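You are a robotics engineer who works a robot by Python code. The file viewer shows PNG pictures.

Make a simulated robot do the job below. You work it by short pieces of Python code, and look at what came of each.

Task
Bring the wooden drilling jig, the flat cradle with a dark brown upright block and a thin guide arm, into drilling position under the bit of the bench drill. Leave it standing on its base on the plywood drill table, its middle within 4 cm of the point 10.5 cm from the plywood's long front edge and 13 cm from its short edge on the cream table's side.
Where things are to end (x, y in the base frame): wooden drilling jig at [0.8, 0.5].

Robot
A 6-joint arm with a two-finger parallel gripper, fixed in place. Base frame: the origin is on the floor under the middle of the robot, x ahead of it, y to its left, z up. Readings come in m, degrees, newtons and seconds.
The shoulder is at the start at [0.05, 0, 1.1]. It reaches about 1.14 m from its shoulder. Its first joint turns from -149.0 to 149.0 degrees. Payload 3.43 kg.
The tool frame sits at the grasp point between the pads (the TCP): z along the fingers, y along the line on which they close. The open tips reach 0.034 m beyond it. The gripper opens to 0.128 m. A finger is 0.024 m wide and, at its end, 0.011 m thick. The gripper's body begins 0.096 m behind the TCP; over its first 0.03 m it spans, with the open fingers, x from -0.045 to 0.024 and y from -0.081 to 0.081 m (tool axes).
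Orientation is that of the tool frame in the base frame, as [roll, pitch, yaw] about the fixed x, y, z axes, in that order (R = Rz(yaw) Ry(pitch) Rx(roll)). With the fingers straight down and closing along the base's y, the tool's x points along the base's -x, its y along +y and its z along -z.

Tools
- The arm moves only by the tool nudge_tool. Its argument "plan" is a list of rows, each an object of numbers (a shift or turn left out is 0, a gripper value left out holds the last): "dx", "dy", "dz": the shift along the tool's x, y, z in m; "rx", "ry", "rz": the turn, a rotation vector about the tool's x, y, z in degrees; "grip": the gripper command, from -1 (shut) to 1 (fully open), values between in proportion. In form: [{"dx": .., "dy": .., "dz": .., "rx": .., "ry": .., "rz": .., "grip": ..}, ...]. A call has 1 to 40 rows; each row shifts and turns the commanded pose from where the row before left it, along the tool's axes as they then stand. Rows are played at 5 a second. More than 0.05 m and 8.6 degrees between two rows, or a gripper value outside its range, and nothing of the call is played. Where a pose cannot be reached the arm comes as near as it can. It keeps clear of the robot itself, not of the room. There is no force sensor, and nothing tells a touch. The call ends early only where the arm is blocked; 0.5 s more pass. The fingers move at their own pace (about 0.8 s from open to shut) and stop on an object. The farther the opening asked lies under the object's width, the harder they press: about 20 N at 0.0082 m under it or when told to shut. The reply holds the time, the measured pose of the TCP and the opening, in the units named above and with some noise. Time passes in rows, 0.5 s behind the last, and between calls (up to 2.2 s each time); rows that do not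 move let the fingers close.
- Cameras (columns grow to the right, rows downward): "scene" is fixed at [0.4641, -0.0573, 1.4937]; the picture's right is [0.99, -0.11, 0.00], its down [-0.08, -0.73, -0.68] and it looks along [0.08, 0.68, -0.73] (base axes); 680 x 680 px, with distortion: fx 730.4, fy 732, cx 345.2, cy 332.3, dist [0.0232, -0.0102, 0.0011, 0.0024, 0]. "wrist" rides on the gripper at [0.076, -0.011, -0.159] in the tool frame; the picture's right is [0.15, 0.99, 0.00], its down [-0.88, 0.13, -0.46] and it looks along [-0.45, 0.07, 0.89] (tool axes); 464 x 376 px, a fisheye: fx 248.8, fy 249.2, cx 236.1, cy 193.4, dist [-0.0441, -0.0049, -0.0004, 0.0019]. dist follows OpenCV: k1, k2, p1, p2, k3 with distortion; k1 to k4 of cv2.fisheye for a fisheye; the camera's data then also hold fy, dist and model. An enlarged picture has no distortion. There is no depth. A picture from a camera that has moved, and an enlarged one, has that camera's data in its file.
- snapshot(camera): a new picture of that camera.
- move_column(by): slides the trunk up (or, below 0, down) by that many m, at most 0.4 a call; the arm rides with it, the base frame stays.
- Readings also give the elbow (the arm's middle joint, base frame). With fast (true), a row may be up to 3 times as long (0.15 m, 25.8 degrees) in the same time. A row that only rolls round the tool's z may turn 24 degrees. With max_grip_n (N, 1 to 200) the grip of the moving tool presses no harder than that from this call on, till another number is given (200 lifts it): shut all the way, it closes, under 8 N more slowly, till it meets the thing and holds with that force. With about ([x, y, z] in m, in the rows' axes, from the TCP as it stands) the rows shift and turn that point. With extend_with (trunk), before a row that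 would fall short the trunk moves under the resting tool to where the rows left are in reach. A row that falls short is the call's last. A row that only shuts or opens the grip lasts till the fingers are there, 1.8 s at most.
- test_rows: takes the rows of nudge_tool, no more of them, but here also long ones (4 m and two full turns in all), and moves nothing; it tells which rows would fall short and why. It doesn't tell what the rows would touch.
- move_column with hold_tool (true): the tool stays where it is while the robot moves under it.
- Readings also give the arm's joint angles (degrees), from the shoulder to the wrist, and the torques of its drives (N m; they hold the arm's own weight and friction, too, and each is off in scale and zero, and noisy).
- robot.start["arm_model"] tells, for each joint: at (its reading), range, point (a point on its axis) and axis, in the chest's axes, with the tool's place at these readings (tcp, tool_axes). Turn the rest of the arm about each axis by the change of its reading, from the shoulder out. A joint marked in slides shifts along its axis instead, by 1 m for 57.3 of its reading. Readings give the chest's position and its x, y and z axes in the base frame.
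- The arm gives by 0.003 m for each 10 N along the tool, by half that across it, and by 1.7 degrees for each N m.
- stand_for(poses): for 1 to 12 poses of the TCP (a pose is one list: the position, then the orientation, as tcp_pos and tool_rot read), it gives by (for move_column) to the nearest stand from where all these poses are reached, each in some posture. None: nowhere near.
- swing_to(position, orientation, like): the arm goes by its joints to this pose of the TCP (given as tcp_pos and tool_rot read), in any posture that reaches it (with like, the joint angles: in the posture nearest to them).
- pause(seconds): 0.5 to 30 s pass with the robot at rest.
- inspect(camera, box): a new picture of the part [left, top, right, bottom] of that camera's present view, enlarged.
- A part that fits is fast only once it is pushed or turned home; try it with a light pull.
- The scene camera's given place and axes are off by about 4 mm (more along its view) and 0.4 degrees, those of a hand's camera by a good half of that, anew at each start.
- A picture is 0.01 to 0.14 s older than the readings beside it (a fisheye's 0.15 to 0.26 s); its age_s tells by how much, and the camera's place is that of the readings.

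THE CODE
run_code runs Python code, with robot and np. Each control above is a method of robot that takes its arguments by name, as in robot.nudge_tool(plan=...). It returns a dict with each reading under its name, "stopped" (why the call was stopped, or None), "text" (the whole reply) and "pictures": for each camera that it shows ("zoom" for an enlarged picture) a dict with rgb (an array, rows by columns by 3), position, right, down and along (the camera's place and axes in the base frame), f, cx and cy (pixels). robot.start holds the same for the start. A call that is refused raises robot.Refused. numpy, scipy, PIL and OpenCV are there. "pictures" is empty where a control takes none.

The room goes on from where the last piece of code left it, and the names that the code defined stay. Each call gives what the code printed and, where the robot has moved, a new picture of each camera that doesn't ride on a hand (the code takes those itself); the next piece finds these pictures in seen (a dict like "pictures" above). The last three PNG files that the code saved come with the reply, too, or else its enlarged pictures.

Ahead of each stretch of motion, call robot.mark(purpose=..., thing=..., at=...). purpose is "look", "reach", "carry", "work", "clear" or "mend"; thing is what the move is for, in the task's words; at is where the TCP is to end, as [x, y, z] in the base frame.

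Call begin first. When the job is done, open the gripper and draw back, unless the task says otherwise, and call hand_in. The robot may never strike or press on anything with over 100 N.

Request:
begin()

```text
The code runs in /workdir/runs/start0.
time: 0.0
tcp_pos: [0.2514, 0.5546, 0.9904]
tool_rot: [180.0, 0.0, -180.0]
gripper_width: 0.1281
joint angles: [-70.0, 103.0, 0.0, 4.9, 0.0, -103.0, 70.0]
joint torques: [0.47, 17.05, 0.57, 5.65, 0.04, 0.05, -0.15]
elbow: [0.2177, 0.4606, 1.2149]
trunk travel left (down, up): [-0.575, 0.135]
chest position: [-0.0012, -0.0001, 1.0999]
chest axes: [[1.0, -0.0002, 0.0002], [0.0002, 1.0, -0.0001], [-0.0002, 0.0001, 1.0]]
at 0 s; pictures: scene
```

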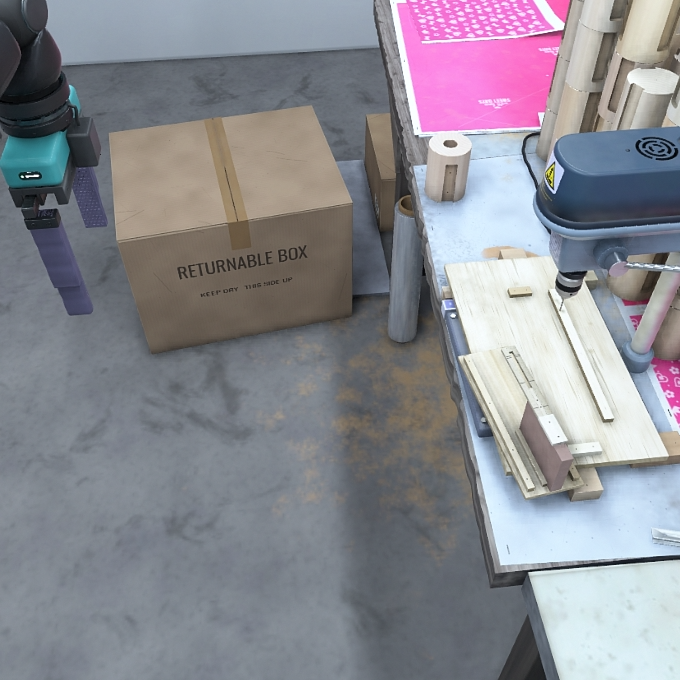

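```python
for k,v in robot.start.items():
    if k!='pictures': print(k, v)
p=robot.start['pictures']
for k in p:
    print(k,{a:b for a,b in p[k].items() if a!='rgb'})
from PIL import Image
z1=robot.inspect(camera='scene',box=[440,320,640,520])
Image.fromarray(z1['pictures']['zoom']['rgb']).save('z1.png')
print({a:b for a,b in z1['pictures']['zoom'].items() if a!='rgb'})
z2=robot.inspect(camera='scene',box=[420,200,680,520])
Image.fromarray(z2['pictures']['zoom']['rgb']).save('z2.png')
w=robot.snapshot(camera='wrist')
Image.fromarray(w['pictures']['wrist']['rgb']).save('w.png')
print({a:b for a,b in w['pictures']['wrist'].items() if a!='rgb'})
```

```text
stopped None
text time: 0.0
tcp_pos: [0.2514, 0.5546, 0.9904]
tool_rot: [180.0, 0.0, -180.0]
gripper_width: 0.1281
joint angles: [-70.0, 103.0, 0.0, 4.9, 0.0, -103.0, 70.0]
joint torques: [0.47, 17.05, 0.57, 5.65, 0.04, 0.05, -0.15]
elbow: [0.2177, 0.4606, 1.2149]
trunk travel left (down, up): [-0.575, 0.135]
chest position: [-0.0012, -0.0001, 1.0999]
chest axes: [[1.0, -0.0002, 0.0002], [0.0002, 1.0, -0.0001], [-0.0002, 0.0001, 1.0]]
time 0.0
tcp_pos [0.2514, 0.5546, 0.9904]
tool_rot [180.0, 0.0, -180.0]
gripper_width 0.1281
joint angles [-70.0, 103.0, 0.0, 4.9, 0.0, -103.0, 70.0]
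joint torques [0.47, 17.05, 0.57, 5.65, 0.04, 0.05, -0.15]
elbow [0.2177, 0.4606, 1.2149]
trunk travel left (down, up) [-0.575, 0.135]
chest position [-0.0012, -0.0001, 1.0999]
chest axes [[1.0, -0.0002, 0.0002], [0.0002, 1.0, -0.0001], [-0.0002, 0.0001, 1.0]]
arm_model {'at': [-69.98, 102.99, 0.0, 4.88, 0.0, -102.99, 69.99], 'range': [[-147.0, 147.0], [38.0, 138.0], [0.0, 0.0], [0.0, 22.0], [-164.0, 164.0], [-115.0, 115.0], [-172.0, 172.0]], 'point': [[0.0502, -0.0001, -0.1299], [0.0502, -0.0001, 0.0001], [0.1836, 0.3661, 0.0901], [0.2187, 0.4624, 0.1137], [0.2187, 0.4624, 0.1137], [0.2521, 0.5539, 0.1362], [0.252, 0.5539, 0.0712]], 'axis': [[-0.0002, 0.0001, -1.0], [0.9396, -0.3423, -0.0002], [0.0, 0.0, 0.0], [0.3336, 0.9155, 0.2248], [0.3336, 0.9155, 0.2248], [0.9396, -0.3423, -0.0001], [-0.0001, 0.0, -1.0]], 'slides': [False, False, False, True, False, False, False], 'tcp': [0.252, 0.5539, -0.1098], 'tool_axes': [[-1.0, 0.0002, 0.0001], [0.0002, 1.0, 0.0], [-0.0001, 0.0, -1.0]]}
scene {'position': array([ 0.4641, -0.0573,  1.4937]), 'right': array([ 0.9936, -0.113 ,  0.    ]), 'down': array([-0.0829, -0.729 , -0.6795]), 'along': array([ 0.0768,  0.6752, -0.7337]), 'f': 730.4, 'cx': 345.2, 'cy': 332.3, 'fy': 732.0, 'dist': array([ 0.0232, -0.0102,  0.0011,  0.0024,  0.    ]), 'model': 'radial', 'age_s': 0.043}
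wrist {'position': array([0.1754, 0.5442, 1.1498]), 'right': array([-1.464e-01,  9.892e-01,  9.000e-04]), 'down': array([0.8809, 0.1299, 0.4551]), 'along': array([ 0.4501,  0.0675, -0.8904]), 'f': 248.8, 'cx': 236.1, 'cy': 193.4, 'fy': 249.2, 'dist': array([-0.0441, -0.0049, -0.0004,  0.0019]), 'model': 'fisheye', 'age_s': 0.236}
{'position': array([ 0.4641, -0.0573,  1.4937]), 'right': array([ 0.9936, -0.113 ,  0.    ]), 'down': array([-0.0829, -0.729 , -0.6795]), 'along': array([ 0.0768,  0.6752, -0.7337]), 'f': 2495.8, 'cx': -321.9, 'cy': 42.2, 'age_s': 0.043}
{'position': array([0.1754, 0.5442, 1.1498]), 'right': array([-1.464e-01,  9.892e-01,  9.000e-04]), 'down': array([0.8809, 0.1299, 0.4551]), 'along': array([ 0.4501,  0.0675, -0.8904]), 'f': 248.8, 'cx': 236.1, 'cy': 193.4, 'fy': 249.2, 'dist': array([-0.0441, -0.0049, -0.0004,  0.0019]), 'model': 'fisheye', 'age_s': 0.236}
at 0 s; pictures: z1.png, z2.png, w.png
```

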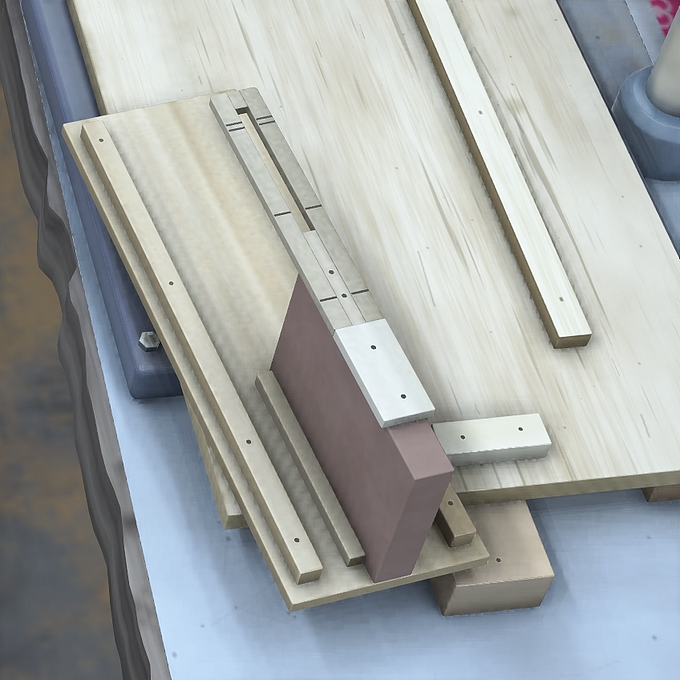

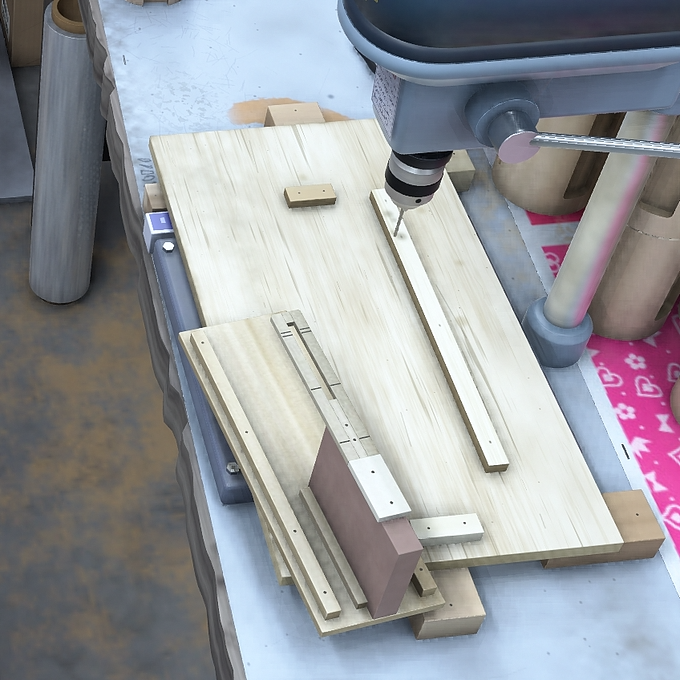

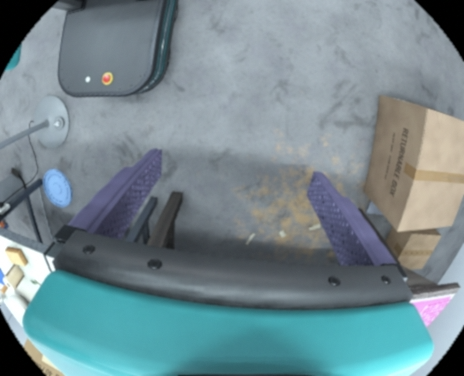

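```python
Z={}
def zoom(name,box,cam='scene'):
    z=robot.inspect(camera=cam,box=box)['pictures']['zoom']
    Z[name]=z
    Image.fromarray(z['rgb']).save(name+'.png')
    return z
Z['z1']=z1['pictures']['zoom'];Z['z2']=z2['pictures']['zoom']
zoom('a',[500,400,614,514])
zoom('b',[450,330,564,444])
zoom('c',[500,230,630,360])
```

```text
at 0 s; pictures: a.png, b.png, c.png
```

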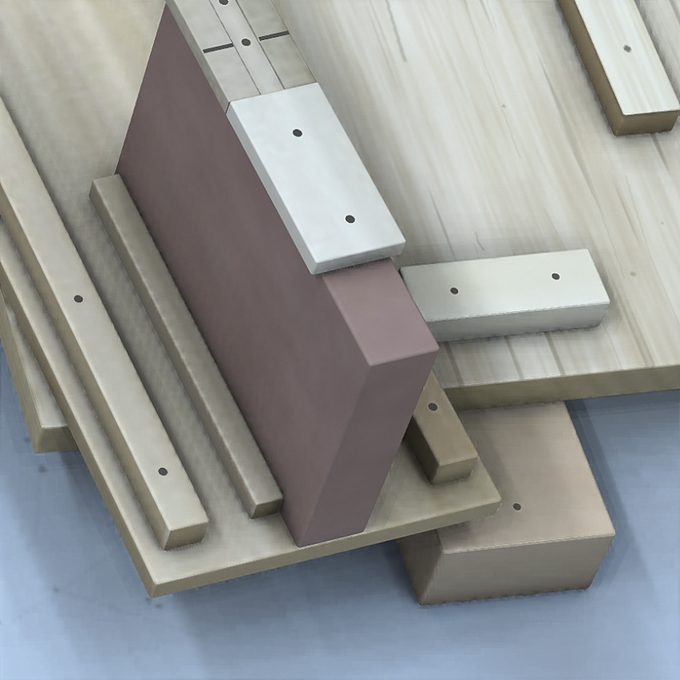

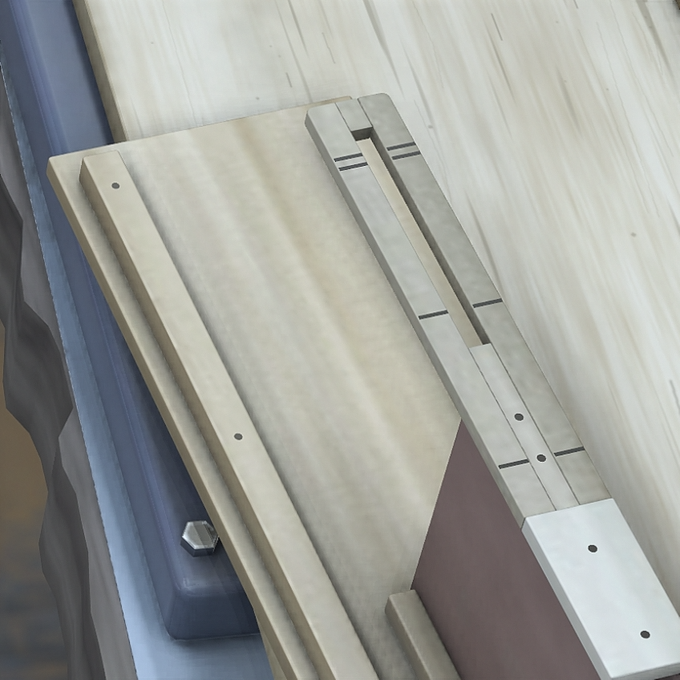

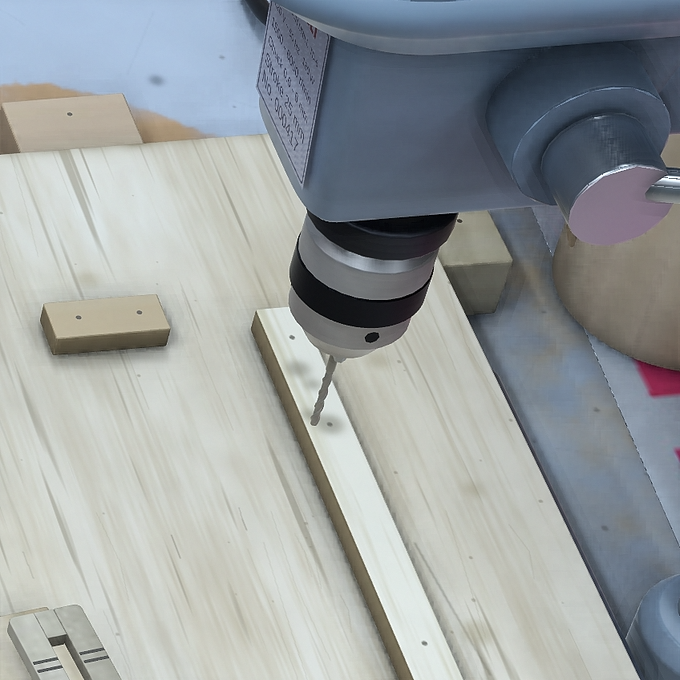

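```python
import cv2
np.set_printoptions(precision=4,suppress=True)
def ray(c,u,v):
    if c.get('model')=='fisheye':
        K=np.array([[c['f'],0,c['cx']],[0,c['fy'],c['cy']],[0,0,1]])
        x,y=cv2.fisheye.undistortPoints(np.array([[[u,v]]],float),K,np.array(c['dist'],float))[0,0]
    elif c.get('model')=='radial':
        K=np.array([[c['f'],0,c['cx']],[0,c['fy'],c['cy']],[0,0,1]])
        x,y=cv2.undistortPoints(np.array([[[u,v]]],float),K,np.array(c['dist'],float))[0,0]
    else:
        x=(u-c['cx'])/c['f'];y=(v-c['cy'])/c.get('fy',c['f'])
    d=x*c['right']+y*c['down']+c['along']
    return np.array(c['position']),d/np.linalg.norm(d)
def onz(c,u,v,z):
    o,d=ray(c,u,v);return o+d*(z-o[2])/d[2]
def proj(c,P):
    P=np.atleast_2d(P)-c['position']
    q=np.stack([P@c['right'],P@c['down'],P@c['along']],1)
    if c.get('model')=='fisheye':
        K=np.array([[c['f'],0,c['cx']],[0,c['fy'],c['cy']],[0,0,1]])
        return cv2.fisheye.projectPoints(q[None],np.zeros(3),np.zeros(3),K,np.array(c['dist'],float))[0][0]
    if c.get('model')=='radial':
        K=np.array([[c['f'],0,c['cx']],[0,c['fy'],c['cy']],[0,0,1]])
        return cv2.projectPoints(q,np.zeros(3),np.zeros(3),K,np.array(c['dist'],float))[0][:,0]
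    return np.stack([q[:,0]/q[:,2]*c['f']+c['cx'],q[:,1]/q[:,2]*c.get('fy',c['f'])+c['cy']],1)
for z in [0.75,0.8,0.85,0.9]:
    print('z',z)
    for n,(im,u,v) in dict(plyFL=('z2',150,137),plyNL=('a',38,430),plyNR=('z2',623,543),
        jigFL=('b',48,158),jigNL=('a',153,584),jigNR=('a',500,501),jigFR=('b',350,97),
        stopN1=('a',609,302),stopN2=('a',588,249),stopN3=('a',402,268),stopF1=('c',54,336),stopF2=('c',171,329),fenceN=('a',625,115),fenceF=('c',257,310)).items():
        print('  ',n,onz(Z[im],u,v,z))
```

```text
z 0.75
   plyFL [0.7072 0.7492 0.75  ]
   plyNL [0.7046 0.3839 0.75  ]
   plyNR [0.902  0.3842 0.75  ]
   jigFL [0.6875 0.5662 0.75  ]
   jigNL [0.7176 0.348  0.75  ]
   jigNR [0.7896 0.3581 0.75  ]
   jigFR [0.7598 0.5764 0.75  ]
   stopN1 [0.8267 0.4001 0.75  ]
   stopN2 [0.8269 0.4129 0.75  ]
   stopN3 [0.7879 0.4127 0.75  ]
   stopF1 [0.7884 0.6749 0.75  ]
   stopF2 [0.8215 0.674  0.75  ]
   fenceN [0.8462 0.4444 0.75  ]
   fenceF [0.8475 0.6787 0.75  ]
z 0.8
   plyFL [0.6908 0.695  0.8   ]
   plyNL [0.6885 0.3542 0.8   ]
   plyNR [0.8725 0.3545 0.8   ]
   jigFL [0.6725 0.5242 0.8   ]
   jigNL [0.7005 0.3208 0.8   ]
   jigNR [0.7678 0.3302 0.8   ]
   jigFR [0.7399 0.5338 0.8   ]
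   stopN1 [0.8023 0.3693 0.8   ]
   stopN2 [0.8025 0.3813 0.8   ]
   stopN3 [0.7661 0.3811 0.8   ]
   stopF1 [0.7666 0.6257 0.8   ]
   stopF2 [0.7975 0.6248 0.8   ]
   fenceN [0.8205 0.4107 0.8   ]
   fenceF [0.8218 0.6292 0.8   ]
z 0.85
   plyFL [0.6745 0.6408 0.85  ]
   plyNL [0.6723 0.3246 0.85  ]
   plyNR [0.8431 0.3248 0.85  ]
   jigFL [0.6575 0.4823 0.85  ]
   jigNL [0.6835 0.2935 0.85  ]
   jigNR [0.7459 0.3023 0.85  ]
   jigFR [0.7201 0.4912 0.85  ]
   stopN1 [0.7779 0.3386 0.85  ]
   stopN2 [0.7781 0.3497 0.85  ]
   stopN3 [0.7443 0.3495 0.85  ]
   stopF1 [0.7448 0.5765 0.85  ]
   stopF2 [0.7734 0.5757 0.85  ]
   fenceN [0.7948 0.377  0.85  ]
   fenceF [0.796  0.5797 0.85  ]
z 0.9
   plyFL [0.6581 0.5865 0.9   ]
   plyNL [0.6561 0.2949 0.9   ]
   plyNR [0.8137 0.2951 0.9   ]
   jigFL [0.6424 0.4404 0.9   ]
   jigNL [0.6665 0.2663 0.9   ]
   jigNR [0.724  0.2743 0.9   ]
   jigFR [0.7002 0.4486 0.9   ]
   stopN1 [0.7536 0.3078 0.9   ]
   stopN2 [0.7537 0.3181 0.9   ]
   stopN3 [0.7226 0.3179 0.9   ]
   stopF1 [0.723  0.5273 0.9   ]
   stopF2 [0.7494 0.5265 0.9   ]
   fenceN [0.7691 0.3432 0.9   ]
   fenceF [0.7702 0.5302 0.9   ]
at 0 s; pictures: none, as the robot has not moved
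```

```python
def ony(c,u,v,y):
    o,d=ray(c,u,v);return o+d*(y-o[1])/d[1]
def onx(c,u,v,x):
    o,d=ray(c,u,v);return o+d*(x-o[0])/d[0]
def vert(c,u,v,P):
    o,d=ray(c,u,v)
    t=np.dot(P[:2]-o[:2],d[:2])/np.dot(d[:2],d[:2]);return o+t*d
zoom('d',[520,110,680,390])
zoom('e',[590,300,680,390])
zoom('f',[430,240,530,340])
zp=0.775
A=Z['a']
b1=onz(A,300,546,zp+0.006);b2=onz(A,365,532,zp+0.006)
print(b1,b2,vert(A,371,365,b1),vert(A,438,349,b2))
s=onz(A,602,325,zp);print('stop',s,vert(A,609,302,s))
s=onz(A,616,135,zp);print('fence',s,vert(A,625,115,s))
s=onz(A,153,584,zp+.006);print('jigbase',s,vert(A,151,598,s))
s=onz(A,38,430,zp);print('ply',s,vert(A,35,452,s))
s=onz(A,420,604,zp-0.04);print('blk',s,vert(A,441,552,s))
print('col',onz(Z['z2'],555,345,zp-0.04),onz(Z['z2'],555,345,zp-0.02))
for y in [0.5,0.52,0.54,0.56,0.58]:
    print(y,ony(Z['c'],314,426,y),ony(Z['c'],333,357,y))
```

```text
[0.7362 0.3358 0.781 ] [0.749  0.3373 0.781 ] [0.7362 0.3358 0.8417] [0.7487 0.3375 0.8419]
stop [0.8113 0.3797 0.775 ] [0.8109 0.3801 0.7825]
fence [0.8298 0.423  0.775 ] [0.8298 0.423  0.7818]
jigbase [0.707  0.3311 0.781 ] [0.7074 0.3309 0.7763]
ply [0.6965 0.369  0.775 ] [0.6971 0.3687 0.7676]
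blk [0.7731 0.346  0.735 ] [0.7729 0.3462 0.7542]
col [0.9288 0.5413 0.735 ] [0.9165 0.5255 0.755 ]
0.5 [0.7751 0.5    0.8931] [0.7746 0.5    0.9144]
0.52 [0.7863 0.52   0.8716] [0.7858 0.52   0.8936]
0.54 [0.7975 0.54   0.85  ] [0.7969 0.54   0.8728]
0.56 [0.8086 0.56   0.8285] [0.8081 0.56   0.852 ]
0.58 [0.8198 0.58   0.8069] [0.8192 0.58   0.8312]
at 0 s; pictures: d.png, e.png, f.png
```

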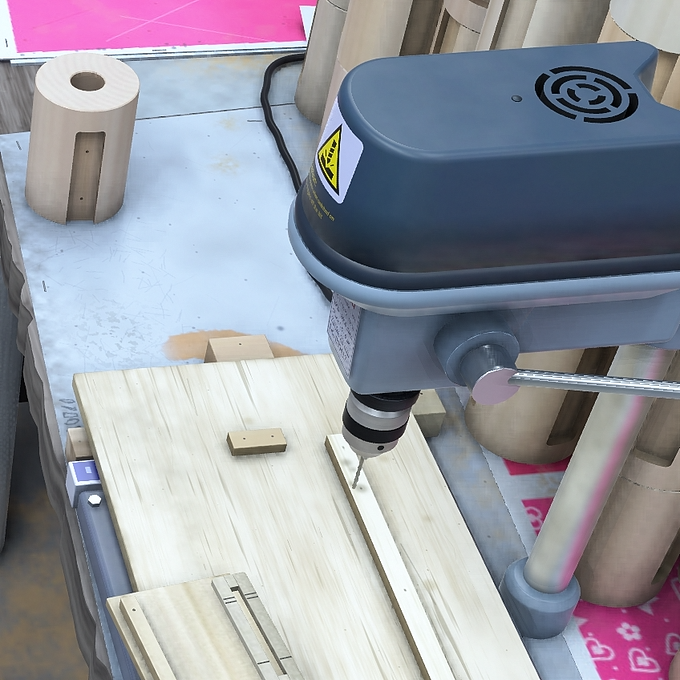

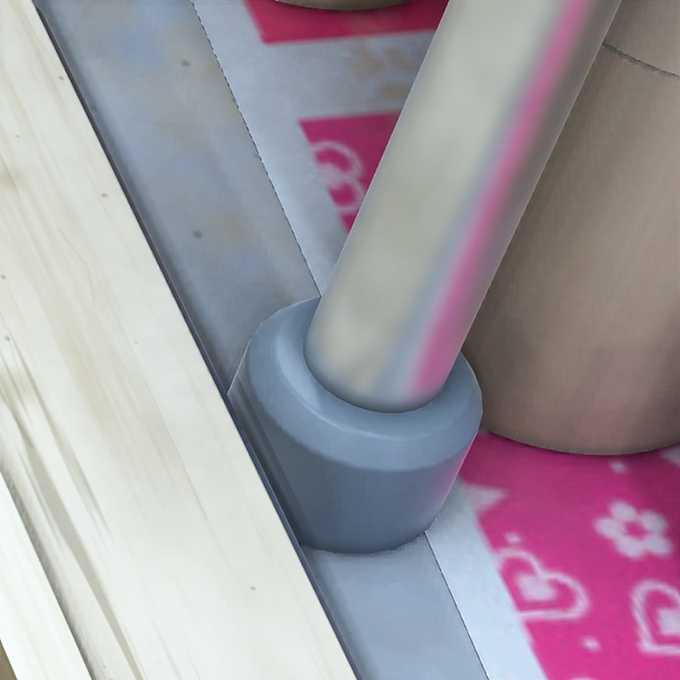

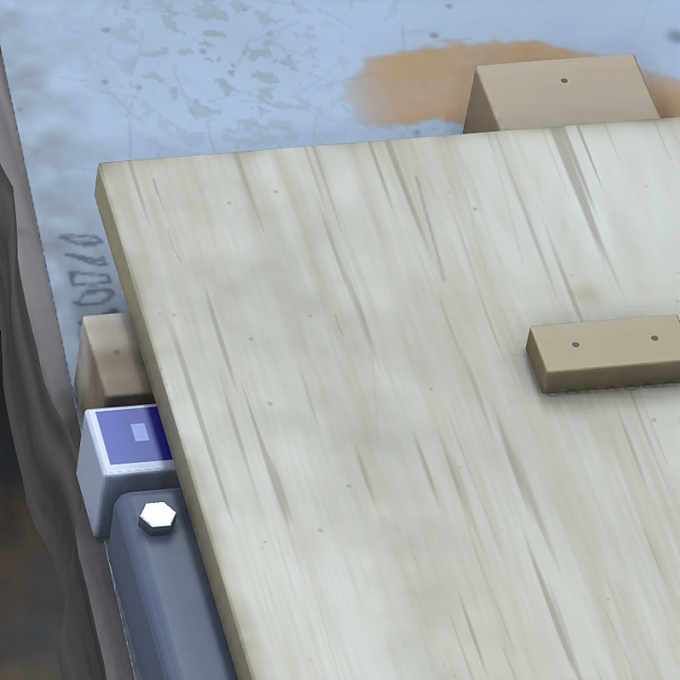

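```python
zoom('g',[0,80,240,320])
zoom('h',[0,60,200,360],cam='wrist')
W0=w['pictures']['wrist']
print('stand base',onz(W0,57,122,0.02))
for z in [0.3,0.6,0.9]: print(onz(W0,2,143,z))
S=robot.start['pictures']['scene']
print('cream',onz(S,530,572,0.75),onz(S,678,560,0.75),onz(S,560,678,0.75))
print('bench',onz(S,498,572,0.735),onz(S,678,555,0.735), onz(S,415,165,0.735), onz(S,660,535,0.735))
zoom('i',[480,480,680,680])
```

```text
stand base [ 0.4464 -0.4386  0.02  ]
[ 0.487  -0.6934  0.3   ]
[ 0.377  -0.2565  0.6   ]
[0.267  0.1804 0.9   ]
cream [0.6973 0.2617 0.75  ] [0.8579 0.2579 0.75  ] [0.6954 0.1557 0.75  ]
bench [0.6677 0.2718 0.735 ] [0.8683 0.2698 0.735 ] [0.7138 1.0323 0.735 ] [0.8585 0.2947 0.735 ]
at 0 s; pictures: g.png, h.png, i.png
```

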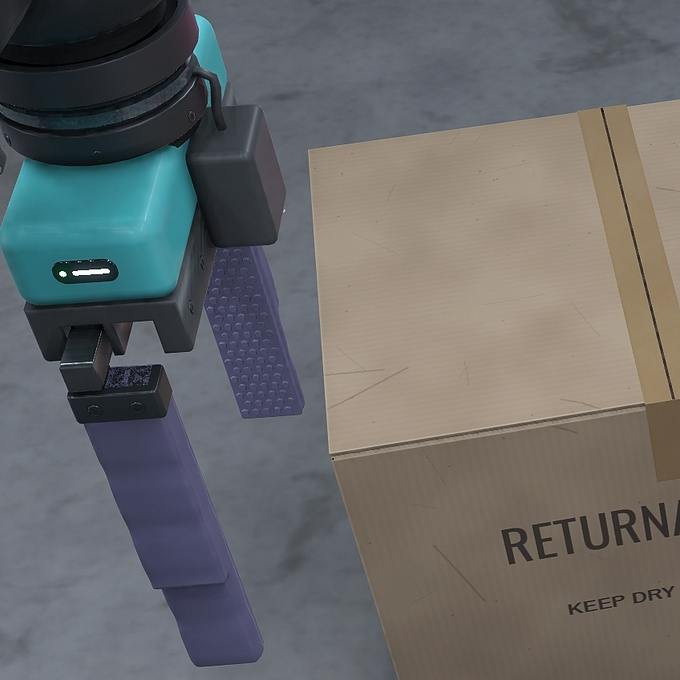

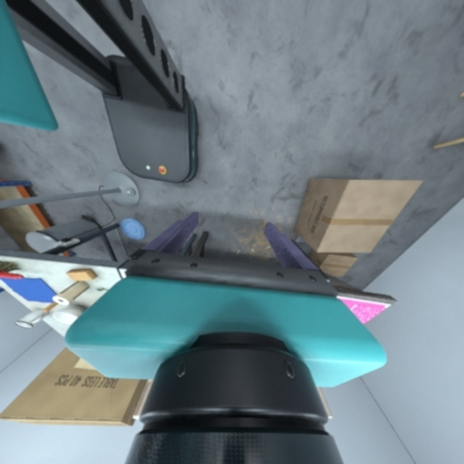

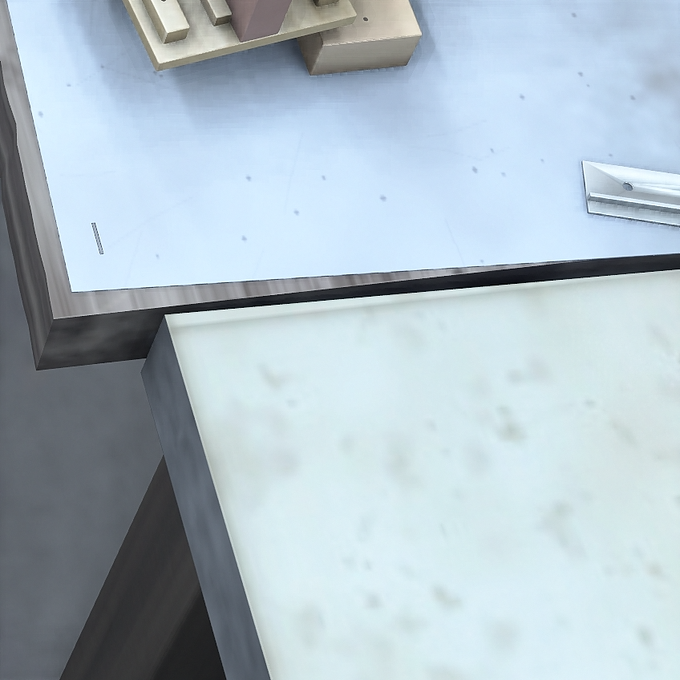

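```python
H=Z['h'];print({a:b for a,b in H.items() if a!='rgb'})
for n,(u,v) in dict(edge1=(120,262),edge0=(0,252),sponge=(82,274),blue=(28,290),roll=(68,293),white=(65,318),boxb1=(68,348),boxb2=(0,420),boxb3=(132,424),boxb4=(148,380)).items():
    print(n,onz(H,u,v,0.75),onz(H,u,v,0.95))
zoom('j',[0,230,80,320],cam='wrist')
zoom('k',[0,280,90,376],cam='wrist')
```

```text
{'position': array([0.1754, 0.5442, 1.1498]), 'right': array([-0.1464,  0.9892,  0.0009]), 'down': array([0.8809, 0.1299, 0.4551]), 'along': array([ 0.4501,  0.0675, -0.8904]), 'f': 108.2, 'cx': 231.8, 'cy': 231.8, 'age_s': 0.236}
edge1 [0.6186 0.0638 0.75  ] [0.3969 0.3041 0.95  ]
edge0 [ 0.635  -0.4598  0.75  ] [0.4051 0.0425 0.95  ]
sponge [ 0.7332 -0.1563  0.75  ] [0.4542 0.1941 0.95  ]
blue [ 0.9164 -0.5217  0.75  ] [0.5457 0.0115 0.95  ]
roll [ 0.9128 -0.3108  0.75  ] [0.5439 0.1169 0.95  ]
white [ 1.2161 -0.4786  0.75  ] [0.6955 0.033  0.95  ]
boxb1 [ 1.7803 -0.736   0.75  ] [ 0.9774 -0.0956  0.95  ]
boxb2 [ 9.2872 -6.7015  0.75  ] [ 4.729  -3.0768  0.95  ]
boxb3 [10.554  -2.4206  0.75  ] [ 5.3621 -0.9375  0.95  ]
boxb4 [ 2.8184 -0.2333  0.75  ] [1.4962 0.1556 0.95  ]
at 0 s; pictures: j.png, k.png
```

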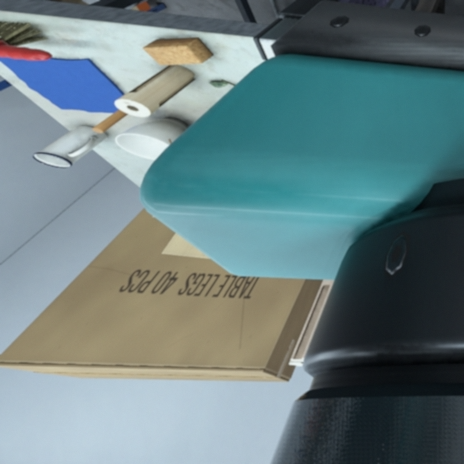

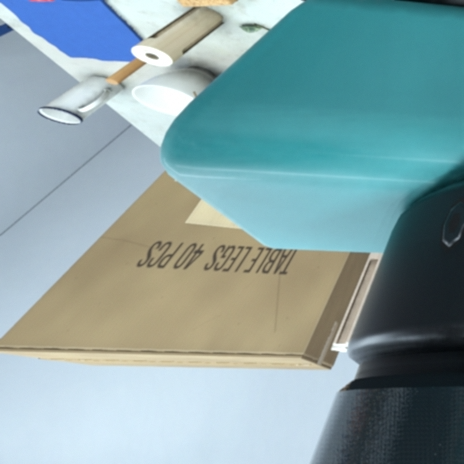

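```python
from scipy.spatial.transform import Rotation as Rot, Slerp
def Rof(r): return Rot.from_euler('xyz',r,degrees=True)
def Rtool(a,t):
    a=np.radians(a);t=np.radians(t)
    u=np.array([-np.sin(a),np.cos(a),0]);Zv=np.array([0,0,1.])
    z=u*np.sin(t)-Zv*np.cos(t);x=-u*np.cos(t)-Zv*np.sin(t)
    return Rot.from_matrix(np.stack([x,np.cross(z,x),z],1))
def rows_from(p0,R0,poses,grips=None):
    rows=[];p=np.array(p0);R=R0
    for i,(q,Q) in enumerate(poses):
        d=R.inv().apply(q-p);r=(R.inv()*Q).as_rotvec(degrees=True)
        row=dict(dx=d[0],dy=d[1],dz=d[2],rx=r[0],ry=r[1],rz=r[2])
        if grips is not None: row['grip']=grips[i]
        rows.append({k:float(v) for k,v in row.items()});p=np.array(q);R=Q
    return rows
def stat(rows):
    return len(rows),max(np.linalg.norm([r['dx'],r['dy'],r['dz']]) for r in rows),max(np.linalg.norm([r['rx'],r['ry'],r['rz']]) for r in rows)
def ease(n,k=0.25):
    t=(np.arange(n)+.5)/n;v=np.minimum(1,np.minimum(t,1-t)/k);v=np.sin(v*np.pi/2);return np.cumsum(v)/v.sum()
def bez(P,n,k=0.25):
    P=np.array(P);t=np.linspace(0,1,400)[:,None]
    from math import comb
    m=len(P)-1
    C=sum(comb(m,i)*t**i*(1-t)**(m-i)*P[i] for i in range(m+1))
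    L=np.r_[0,np.cumsum(np.linalg.norm(np.diff(C,axis=0),axis=1))];s=ease(n,k)
    return np.stack([np.interp(s*L[-1],L,C[:,j]) for j in range(3)],1),s
g2=lambda w:float(w/0.128*2-1)
p0=np.array(robot.start['tcp_pos']);R0=Rof(robot.start['tool_rot'])
R1=Rtool(7.85,45);P1=np.array([0.757,0.235,0.945])
pts,s=bez([p0,[0.45,0.45,1.0],[0.72,0.21,1.01],P1],19)
sl=Slerp([0,1],Rot.concatenate([R0,R1]))
poses=[(pts[i],sl(min(1,s[i]))) for i in range(len(s))]
rows=rows_from(p0,R0,poses,[g2(0.128-0.028*x) for x in s])
print(stat(rows),R1.as_euler('xyz',degrees=True))
for q,Q in poses: print(q,q-0.246*Q.apply([0,0,1]),np.linalg.norm(q-0.246*Q.apply([0,0,1])-[0.05,0,1.1]))
print(robot.test_rows(plan=rows)['text'])
```

```text
(19, np.float64(0.0394010717348496), np.float64(6.75662584190378)) [180.    45.   -82.15]
[0.2571 0.5516 0.9907] [0.2556 0.5498 1.2367] 0.6027056041210656
[0.2735 0.5425 0.9915] [0.2679 0.5356 1.2373] 0.5943181372870459
[0.2986 0.5281 0.9926] [0.2871 0.5127 1.2379] 0.5814854247388502
[0.3294 0.5093 0.9939] [0.3115 0.483  1.2378] 0.5662599003678539
[0.3625 0.4882 0.9951] [0.3389 0.4493 1.2369] 0.5514263664198701
[0.3953 0.4663 0.9961] [0.3674 0.4145 1.235 ] 0.5392496469905366
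[0.4278 0.4441 0.9969] [0.3971 0.3791 1.2322] 0.5306645233601281
[0.46   0.4215 0.9973] [0.428  0.3432 1.2283] 0.5264686651726024
[0.4921 0.3986 0.9974] [0.4603 0.3073 1.2236] 0.5273177507258584
[0.5241 0.3756 0.997 ] [0.4941 0.2715 1.2178] 0.5336654201074511
[0.556  0.3525 0.996 ] [0.5293 0.2361 1.2111] 0.5457240285129135
[0.588  0.3295 0.9944] [0.566  0.2015 1.2033] 0.5634610477560204
[0.62   0.3067 0.9918] [0.6041 0.1679 1.1943] 0.5866344170605976
[0.6523 0.2844 0.988 ] [0.6438 0.1358 1.1839] 0.6148580825914087
[0.6847 0.2631 0.9821] [0.6848 0.1059 1.1713] 0.6475623990421442
[0.715  0.2455 0.9737] [0.724  0.0814 1.1567] 0.6812449461893079
[0.7394 0.235  0.9622] [0.756  0.0662 1.1404] 0.7102876777566771
[0.7534 0.2335 0.9502] [0.7753 0.0621 1.1252] 0.7284196268369939
[0.757 0.235 0.945] [0.7808 0.0627 1.1189] 0.7336859781688874
every row is in reach
at 0 s; pictures: scene
```

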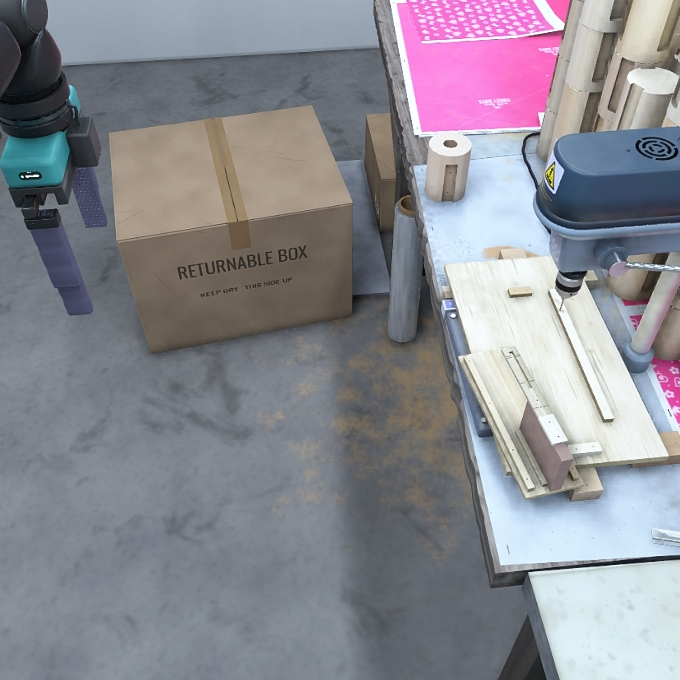

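```python
robot.mark(purpose='reach',thing='wooden drilling jig',at=[float(x) for x in P1])
r=robot.nudge_tool(plan=rows);print(r['text'])
cmdP,cmdR=P1.copy(),R1
w=robot.snapshot(camera='wrist');W1=w['pictures']['wrist']
Image.fromarray(W1['rgb']).save('w.png')
print({a:b for a,b in W1.items() if a!='rgb'})
zoom('w1a',[160,170,320,330],cam='wrist')
```

```text
time: 4.3
tcp_pos: [0.7575, 0.2337, 0.9447]
tool_rot: [-179.9, 45.3, -81.8]
gripper_width: 0.1012
joint angles: [-4.8, 91.4, 0.0, 12.3, 45.2, -93.1, -91.3]
joint torques: [0.83, 20.29, 0.65, 0.16, 0.76, 0.21, -0.1]
elbow: [0.6808, 0.0515, 1.117]
joints allow a turn about the tool's z of: [260.0, -80.0]
trunk travel left (down, up): [-0.575, 0.135]
chest position: [-0.001, -0.0002, 1.0999]
chest axes: [[1.0, -0.0002, 0.0], [0.0002, 1.0, 0.0], [0.0, 0.0, 1.0]]
{'position': array([0.7915, 0.0721, 1.0044]), 'right': array([-0.9656, -0.2371, -0.1068]), 'down': array([-0.1723,  0.2761,  0.9456]), 'along': array([-0.1947,  0.9315, -0.3075]), 'f': 248.8, 'cx': 236.1, 'cy': 193.4, 'fy': 249.2, 'dist': array([-0.0441, -0.0049, -0.0004,  0.0019]), 'model': 'fisheye', 'age_s': 0.255}
at 4 s; pictures: scene, w.png, w1a.png
```

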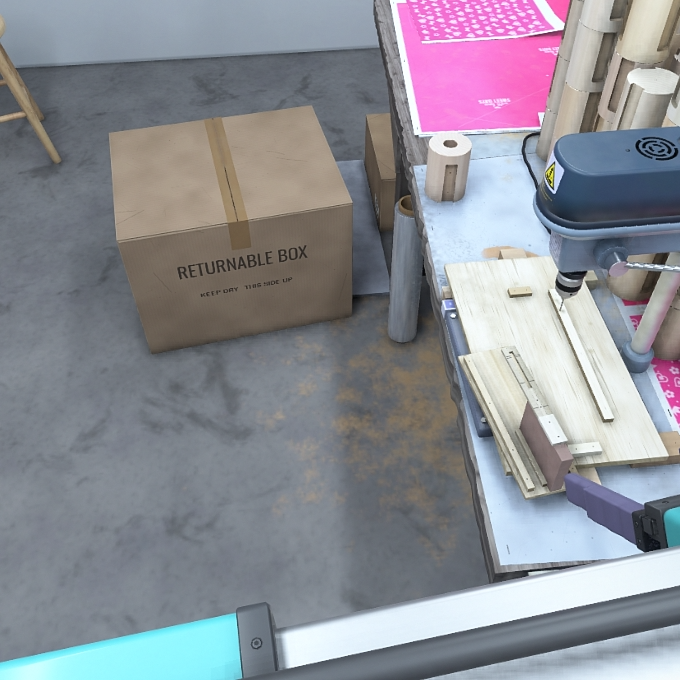

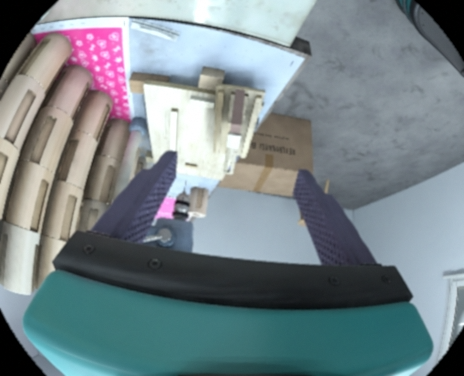

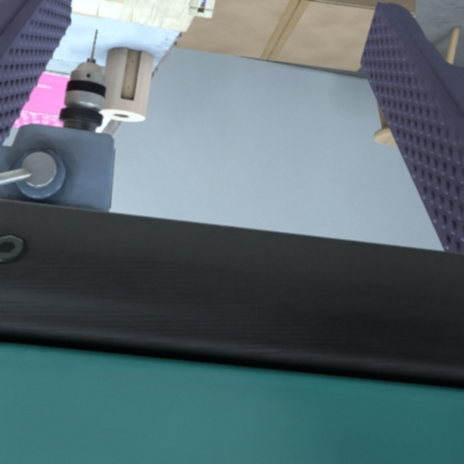

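```python
zoom('w1b',[195,65,275,145],cam='wrist')
zoom('w1c',[135,65,215,145],cam='wrist')
zoom('w1d',[165,140,245,220],cam='wrist')
for n in ['w1b','w1c','w1d']:
    print({a:b for a,b in Z[n].items() if a!='rgb'})
    Image.fromarray(Z[n]['rgb']).resize((928,928),Image.BICUBIC).save(n+'.png')
```

```text
{'position': array([0.7915, 0.0721, 1.0044]), 'right': array([-0.9656, -0.2371, -0.1068]), 'down': array([-0.1723,  0.2761,  0.9456]), 'along': array([-0.1947,  0.9315, -0.3075]), 'f': 1204.7, 'cx': 238.1, 'cy': 701.1, 'age_s': 0.255}
{'position': array([0.7915, 0.0721, 1.0044]), 'right': array([-0.9656, -0.2371, -0.1068]), 'down': array([-0.1723,  0.2761,  0.9456]), 'along': array([-0.1947,  0.9315, -0.3075]), 'f': 1093.0, 'cx': 547.2, 'cy': 679.6, 'age_s': 0.255}
{'position': array([0.7915, 0.0721, 1.0044]), 'right': array([-0.9656, -0.2371, -0.1068]), 'down': array([-0.1723,  0.2761,  0.9456]), 'along': array([-0.1947,  0.9315, -0.3075]), 'f': 1376.9, 'cx': 413.3, 'cy': 310.9, 'age_s': 0.255}
at 4 s; pictures: w1b.png, w1c.png, w1d.png
```

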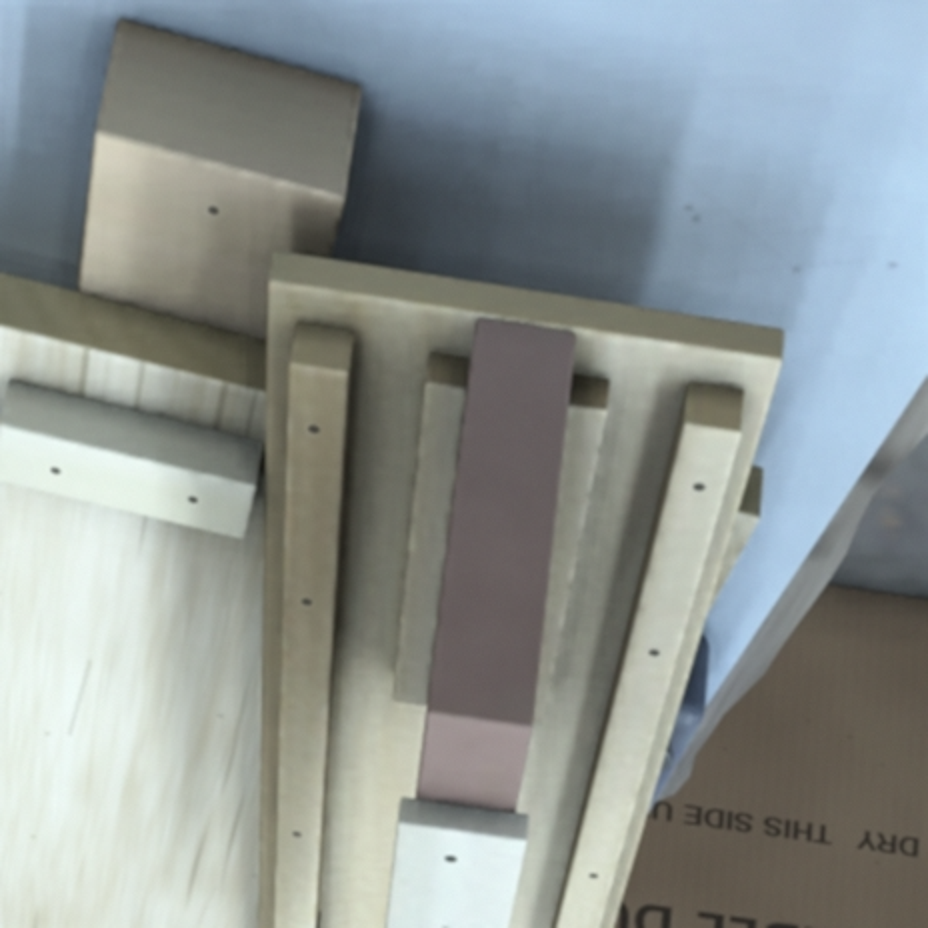

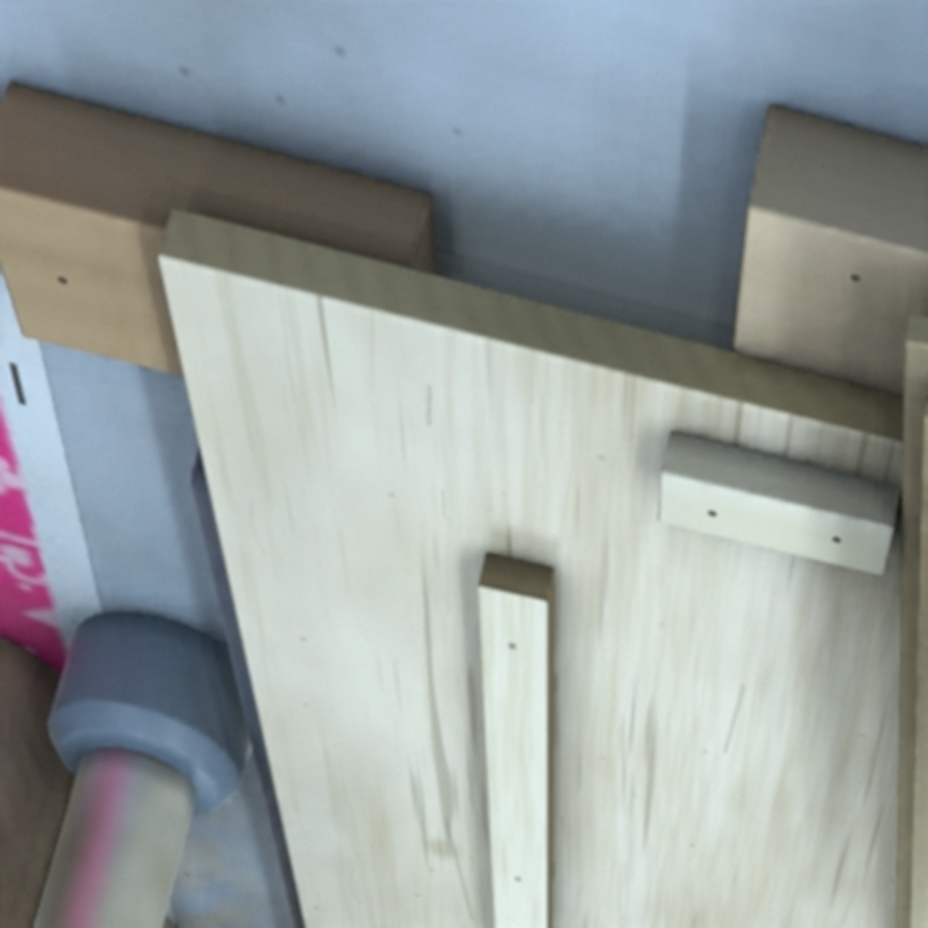

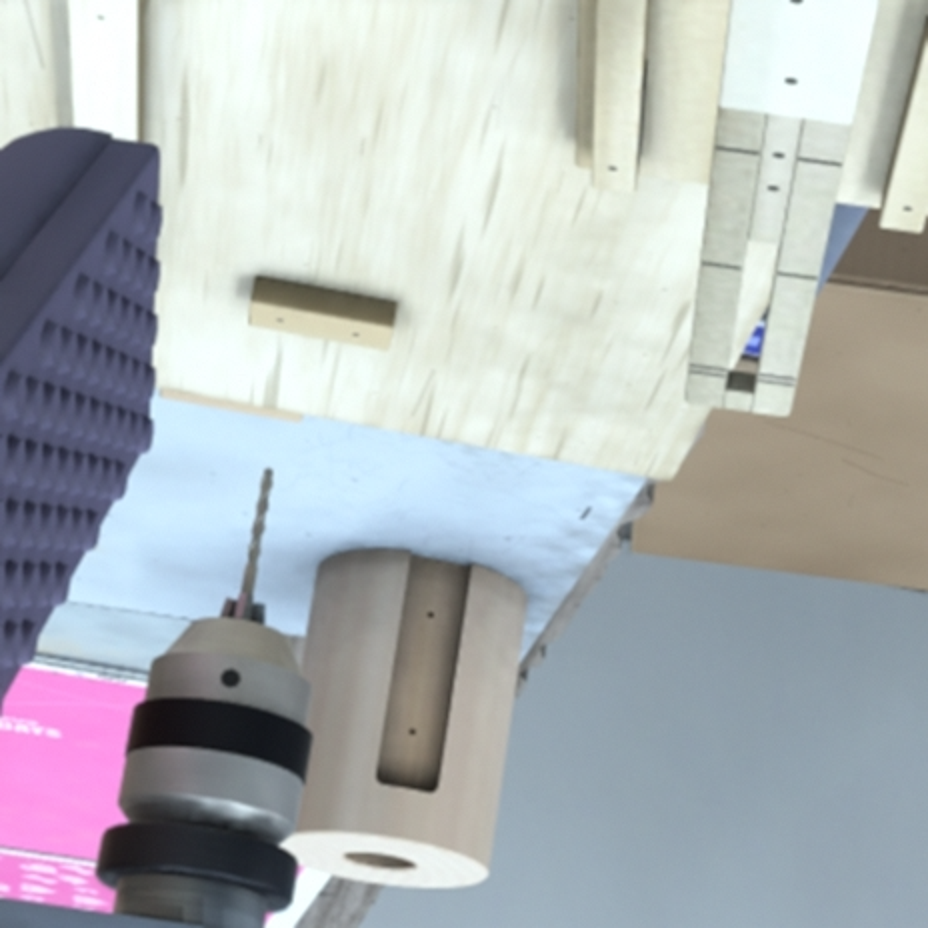

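```python
def tri(obs):
    A=np.zeros((3,3));b=np.zeros(3);rs=[]
    for c,u,v in obs:
        o,d=ray(c,u,v);M=np.eye(3)-np.outer(d,d);A+=M;b+=M@o;rs.append((o,M))
    P=np.linalg.solve(A,b);return P,max(np.linalg.norm(M@(P-o)) for o,M in rs)
def hw(n,u,v): return (Z[n],(u+.5)/2-.5,(v+.5)/2-.5)
def sc(n,u,v): return (Z[n],u,v)
M=dict(
 blkTL=[sc('a',371,365),hw('w1b',532,724)],
 blkTR=[sc('a',438,349),hw('w1b',428,711)],
 blkBL=[sc('a',300,546),hw('w1b',574,332)],
 blkBR=[sc('a',365,532),hw('w1b',477,319)],
 plateN1=[sc('a',350,219),hw('w1b',450,859)],
 plateN2=[sc('a',297,133),hw('w1d',790,81)],
 plateL=[sc('a',311,263),hw('w1b',527,838)],
 plateR=[sc('a',406,243),hw('w1b',399,821)],
 arm1=[sc('b',541,458),hw('w1d',778,155)],
 arm2=[sc('b',519,417),hw('w1d',773,188)],
 armTL=[sc('b',306,107),hw('w1d',790,416)],
 armTR=[sc('b',387,93),hw('w1d',686,403)],
 railL1=[sc('a',163,471),hw('w1b',699,487)],
 railL2=[sc('a',78,299),hw('w1b',654,652)],
 railL3=[sc('b',238,437),hw('w1b',593,876)],
 railL4=[sc('b',116,186),hw('w1d',907,208)],
 railR1=[sc('a',432,407),hw('w1b',314,429)],
 jigNL=[sc('a',153,584),hw('w1b',781,357)],
 jigNR=[sc('a',500,501),hw('w1b',271,281)],
 jigNLb=[sc('a',151,598),hw('w1b',783,329)],
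 stop1=[sc('a',454,291),hw('w1b',193,499)],
 stop2=[sc('a',555,276),hw('w1b',55,470)],
 stopFL=[sc('a',402,268),hw('w1b',243,537)],
 stopFR=[sc('a',588,249),hw('w1c',660,520)],
 blk=[sc('a',516,507),hw('w1b',213,210)],
 plyNL=[sc('a',38,430),hw('w1b',759,516)],
 plyNR=[sc('z2',623,543),hw('w1c',160,256)],
 plyFL=[sc('f',100,163),hw('w1d',673,481)],
 fence1=[sc('a',627,48),hw('w1c',512,646)],
 fenceNL=[sc('a',625,115),hw('w1c',548,600)],
 far1=[sc('c',79,317),hw('w1d',355,334)],
 far2=[sc('c',139,312),hw('w1d',280,320)],
 bit=[sc('c',314,426),hw('w1d',268,468)],
 chuckhole=[sc('c',372,338),hw('w1d',231,678)],
)
T={}
for k,o in M.items():
    T[k],e=tri(o);print(k,T[k],round(e*1000,1))
```

```text
blkTL [0.7404 0.3434 0.8236] 3.8
blkTR [0.7538 0.346  0.8232] 3.4
blkBL [0.7409 0.3433 0.7605] 4.0
blkBR [0.7543 0.3453 0.7605] 3.7
plateN1 [0.7443 0.3714 0.829 ] 3.5
plateN2 [0.7405 0.3913 0.8289] 3.4
plateL [0.735  0.3637 0.8276] 3.4
plateR [0.753  0.3656 0.8283] 3.4
arm1 [0.7372 0.4132 0.8284] 3.5
arm2 [0.7358 0.4229 0.8286] 3.5
armTL [0.7149 0.5036 0.8294] 4.0
armTR [0.7324 0.5058 0.8295] 3.6
railL1 [0.7169 0.3576 0.7685] 4.0
railL2 [0.7111 0.3974 0.7686] 3.9
railL3 [0.701  0.4668 0.7694] 3.9
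railL4 [0.6911 0.5364 0.7696] 4.0
railR1 [0.7728 0.367  0.7672] 3.6
jigNL [0.7117 0.3393 0.759 ] 4.0
jigNR [0.7829 0.3504 0.7584] 3.5
jigNLb [0.7119 0.3387 0.7548] 4.0
stop1 [0.7877 0.3956 0.7622] 3.6
stop2 [0.8092 0.3975 0.7615] 3.4
stopFL [0.779  0.4017 0.7624] 3.8
stopFR [0.818  0.4033 0.761 ] 3.5
blk [0.7924 0.3576 0.7426] 3.6
plyNL [0.7009 0.3784 0.7532] 3.7
plyNR [0.8997 0.3833 0.7489] 2.6
plyFL [0.7009 0.7375 0.7575] 4.7
fence1 [0.8438 0.4517 0.7603] 3.3
fenceNL [0.8373 0.4351 0.7601] 3.5
far1 [0.7875 0.6653 0.763 ] 3.9
far2 [0.8045 0.6657 0.7628] 3.8
bit [0.7994 0.5474 0.8395] 3.2
chuckhole [0.799  0.5334 0.8825] 3.1
at 4 s; pictures: none, as the robot has not moved
```

```python
from scipy.optimize import least_squares
def adj(c,x):
    c=dict(c);B=np.stack([c['right'],c['down'],c['along']],1)
    U,_,Vt=np.linalg.svd(B);B=U@Vt
    B2=B@Rot.from_rotvec(x[3:6]).as_matrix()
    c['position']=c['position']+B@x[:3];c['right'],c['down'],c['along']=B2.T;return c
isw=lambda c: abs(c['position'][2]-1.4937)>1e-3
names=list(M)
levels=[['railL1','railL2','railL3','railL4','railR1'],['plyNL','plyNR','plyFL'],['stop1','stop2','stopFL','stopFR'],['far1','far2'],['arm1','arm2','armTL','armTR'],['blkTL','blkTR'],['jigNL','jigNR'],['plateN1','plateN2']]
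def res(x):
    r=list(x[:3]/[.003,.003,.005])+list(x[3:6]/np.radians(.3))+list(x[6:9]/.002)+list(x[9:12]/np.radians(.25))
    P={n:x[12+3*i:15+3*i] for i,n in enumerate(names)}
    for n in names:
        for c,u,v in M[n]:
            cc=adj(c,x[6:12] if isw(c) else x[:6])
            r+=list((proj(cc,P[n])[0]-[u,v])/(1.0 if isw(c) else 1.5))
    for L in levels:
        z=np.array([P[n][2] for n in L]);r+=list((z-z.mean())/.0004)
    for a,b in [('blkTL','blkBL'),('blkTR','blkBR')]: r+=list((P[a]-P[b])[:2]/.0004)
    return np.array(r)
x0=np.r_[np.zeros(12),np.concatenate([T[n] for n in names])]
sol=least_squares(res,x0,loss='soft_l1',x_scale=0.001)
x=sol.x;XS,XW=x[:6].copy(),x[6:12].copy()
print(XS[:3],np.degrees(XS[3:]),XW[:3],np.degrees(XW[3:]),sol.cost)
T2={n:x[12+3*i:15+3*i] for i,n in enumerate(names)}
cov=np.linalg.inv(sol.jac.T@sol.jac);sd=np.sqrt(np.diag(cov))
for i,n in enumerate(names): print(n,T2[n],sd[12+3*i:15+3*i])
d=T2['railL4']-T2['railL1'];print('yaw',np.degrees(np.arctan2(-d[0],d[1])))
d=T2['plyFL']-T2['plyNL'];print('plyyaw',np.degrees(np.arctan2(-d[0],d[1])))
```

```text
[ 0.0008  0.0018 -0.0041] [-0.3652 -0.2761 -0.0245] [0.     0.0004 0.0009] [ 0.2594 -0.1582  0.2156] 9.585204024052011
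blkTL [0.7395 0.3389 0.8225] [0.0024 0.0036 0.0031]
blkTR [0.7527 0.3409 0.8226] [0.0024 0.0036 0.0031]
blkBL [0.7396 0.3389 0.7592] [0.0024 0.0036 0.0036]
blkBR [0.7529 0.3408 0.7593] [0.0024 0.0036 0.0036]
plateN1 [0.7432 0.3666 0.8278] [0.0024 0.0037 0.003 ]
plateN2 [0.7395 0.3865 0.8276] [0.0025 0.0039 0.0031]
plateL [0.734  0.3591 0.8264] [0.0024 0.0037 0.0031]
plateR [0.7519 0.3606 0.8274] [0.0024 0.0037 0.0031]
arm1 [0.7363 0.4085 0.8268] [0.0025 0.0041 0.0031]
arm2 [0.7348 0.4184 0.8268] [0.0026 0.0042 0.0031]
armTL [0.7141 0.4996 0.8268] [0.0028 0.0051 0.0031]
armTR [0.7316 0.5016 0.8269] [0.0028 0.0051 0.0031]
railL1 [0.7158 0.3537 0.7667] [0.0025 0.0038 0.0036]
railL2 [0.71   0.3934 0.7666] [0.0026 0.0041 0.0036]
railL3 [0.6999 0.4631 0.7666] [0.0028 0.0049 0.0036]
railL4 [0.6901 0.5328 0.7665] [0.003  0.0056 0.0036]
railR1 [0.7713 0.3619 0.7666] [0.0025 0.0039 0.0036]
jigNL [0.7105 0.3353 0.7574] [0.0025 0.0036 0.0036]
jigNR [0.7814 0.3454 0.7577] [0.0025 0.0038 0.0037]
jigNLb [0.7108 0.3349 0.7529] [0.0025 0.0036 0.0037]
stop1 [0.7862 0.3902 0.7614] [0.0026 0.0042 0.0037]
stop2 [0.8073 0.3914 0.7614] [0.0027 0.0043 0.0037]
stopFL [0.7775 0.3965 0.7614] [0.0026 0.0043 0.0037]
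stopFR [0.8159 0.3968 0.7613] [0.0027 0.0043 0.0037]
blk [0.7907 0.3522 0.7422] [0.0026 0.0039 0.0039]
plyNL [0.6996 0.3743 0.7515] [0.0026 0.0041 0.0038]
plyNR [0.8958 0.375  0.7517] [0.0032 0.0043 0.0039]
plyFL [0.7001 0.736  0.7518] [0.0037 0.0083 0.0039]
fence1 [0.8415 0.4449 0.7602] [0.003  0.0049 0.0038]
fenceNL [0.8351 0.4285 0.76  ] [0.0029 0.0047 0.0038]
far1 [0.7864 0.6612 0.7592] [0.0034 0.0074 0.0039]
far2 [0.8033 0.6613 0.7592] [0.0035 0.0074 0.0039]
bit [0.7982 0.5423 0.8371] [0.003  0.0056 0.0032]
chuckhole [0.798  0.5284 0.88  ] [0.0029 0.0053 0.0029]
yaw 8.171696479976895
plyyaw -0.06611462821764721
at 4 s; pictures: none, as the robot has not moved
```

```python
zoom('fa',[135,130,215,210],cam='wrist')
zoom('fb',[270,145,350,225],cam='wrist')
zoom('fc',[556,440,680,564])
pm=np.array(r['tcp_pos']);Rm=Rof(r['tool_rot'])
from PIL import ImageDraw
def draw(name,c,pts,sc_=2,segs=()):
    im=Image.fromarray(c['rgb']);im=im.resize((im.width*sc_,im.height*sc_),Image.BICUBIC);d=ImageDraw.Draw(im)
    for u,v in (proj(c,np.array(pts))+.5)*sc_-.5: d.ellipse([u-2,v-2,u+2,v+2],fill=(255,0,0))
    for a,b in segs:
        q=(proj(c,np.array([a,b]))+.5)*sc_-.5;d.line([tuple(q[0]),tuple(q[1])],fill=(0,255,0))
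    im.save(name+'.png')
hwid=r['gripper_width']/2
tips=[pm+Rm.apply([sx*0.012,sy*(hwid+t),0.034]) for sx in(-1,1) for sy in (-1,1) for t in (0,0.011)]
draw('fa',adj(Z['fa'],XW),tips);draw('fb',adj(Z['fb'],XW),tips);draw('fc',adj(Z['fc'],XS),tips,1)
```

```text
at 4 s; pictures: fa.png, fb.png, fc.png
```

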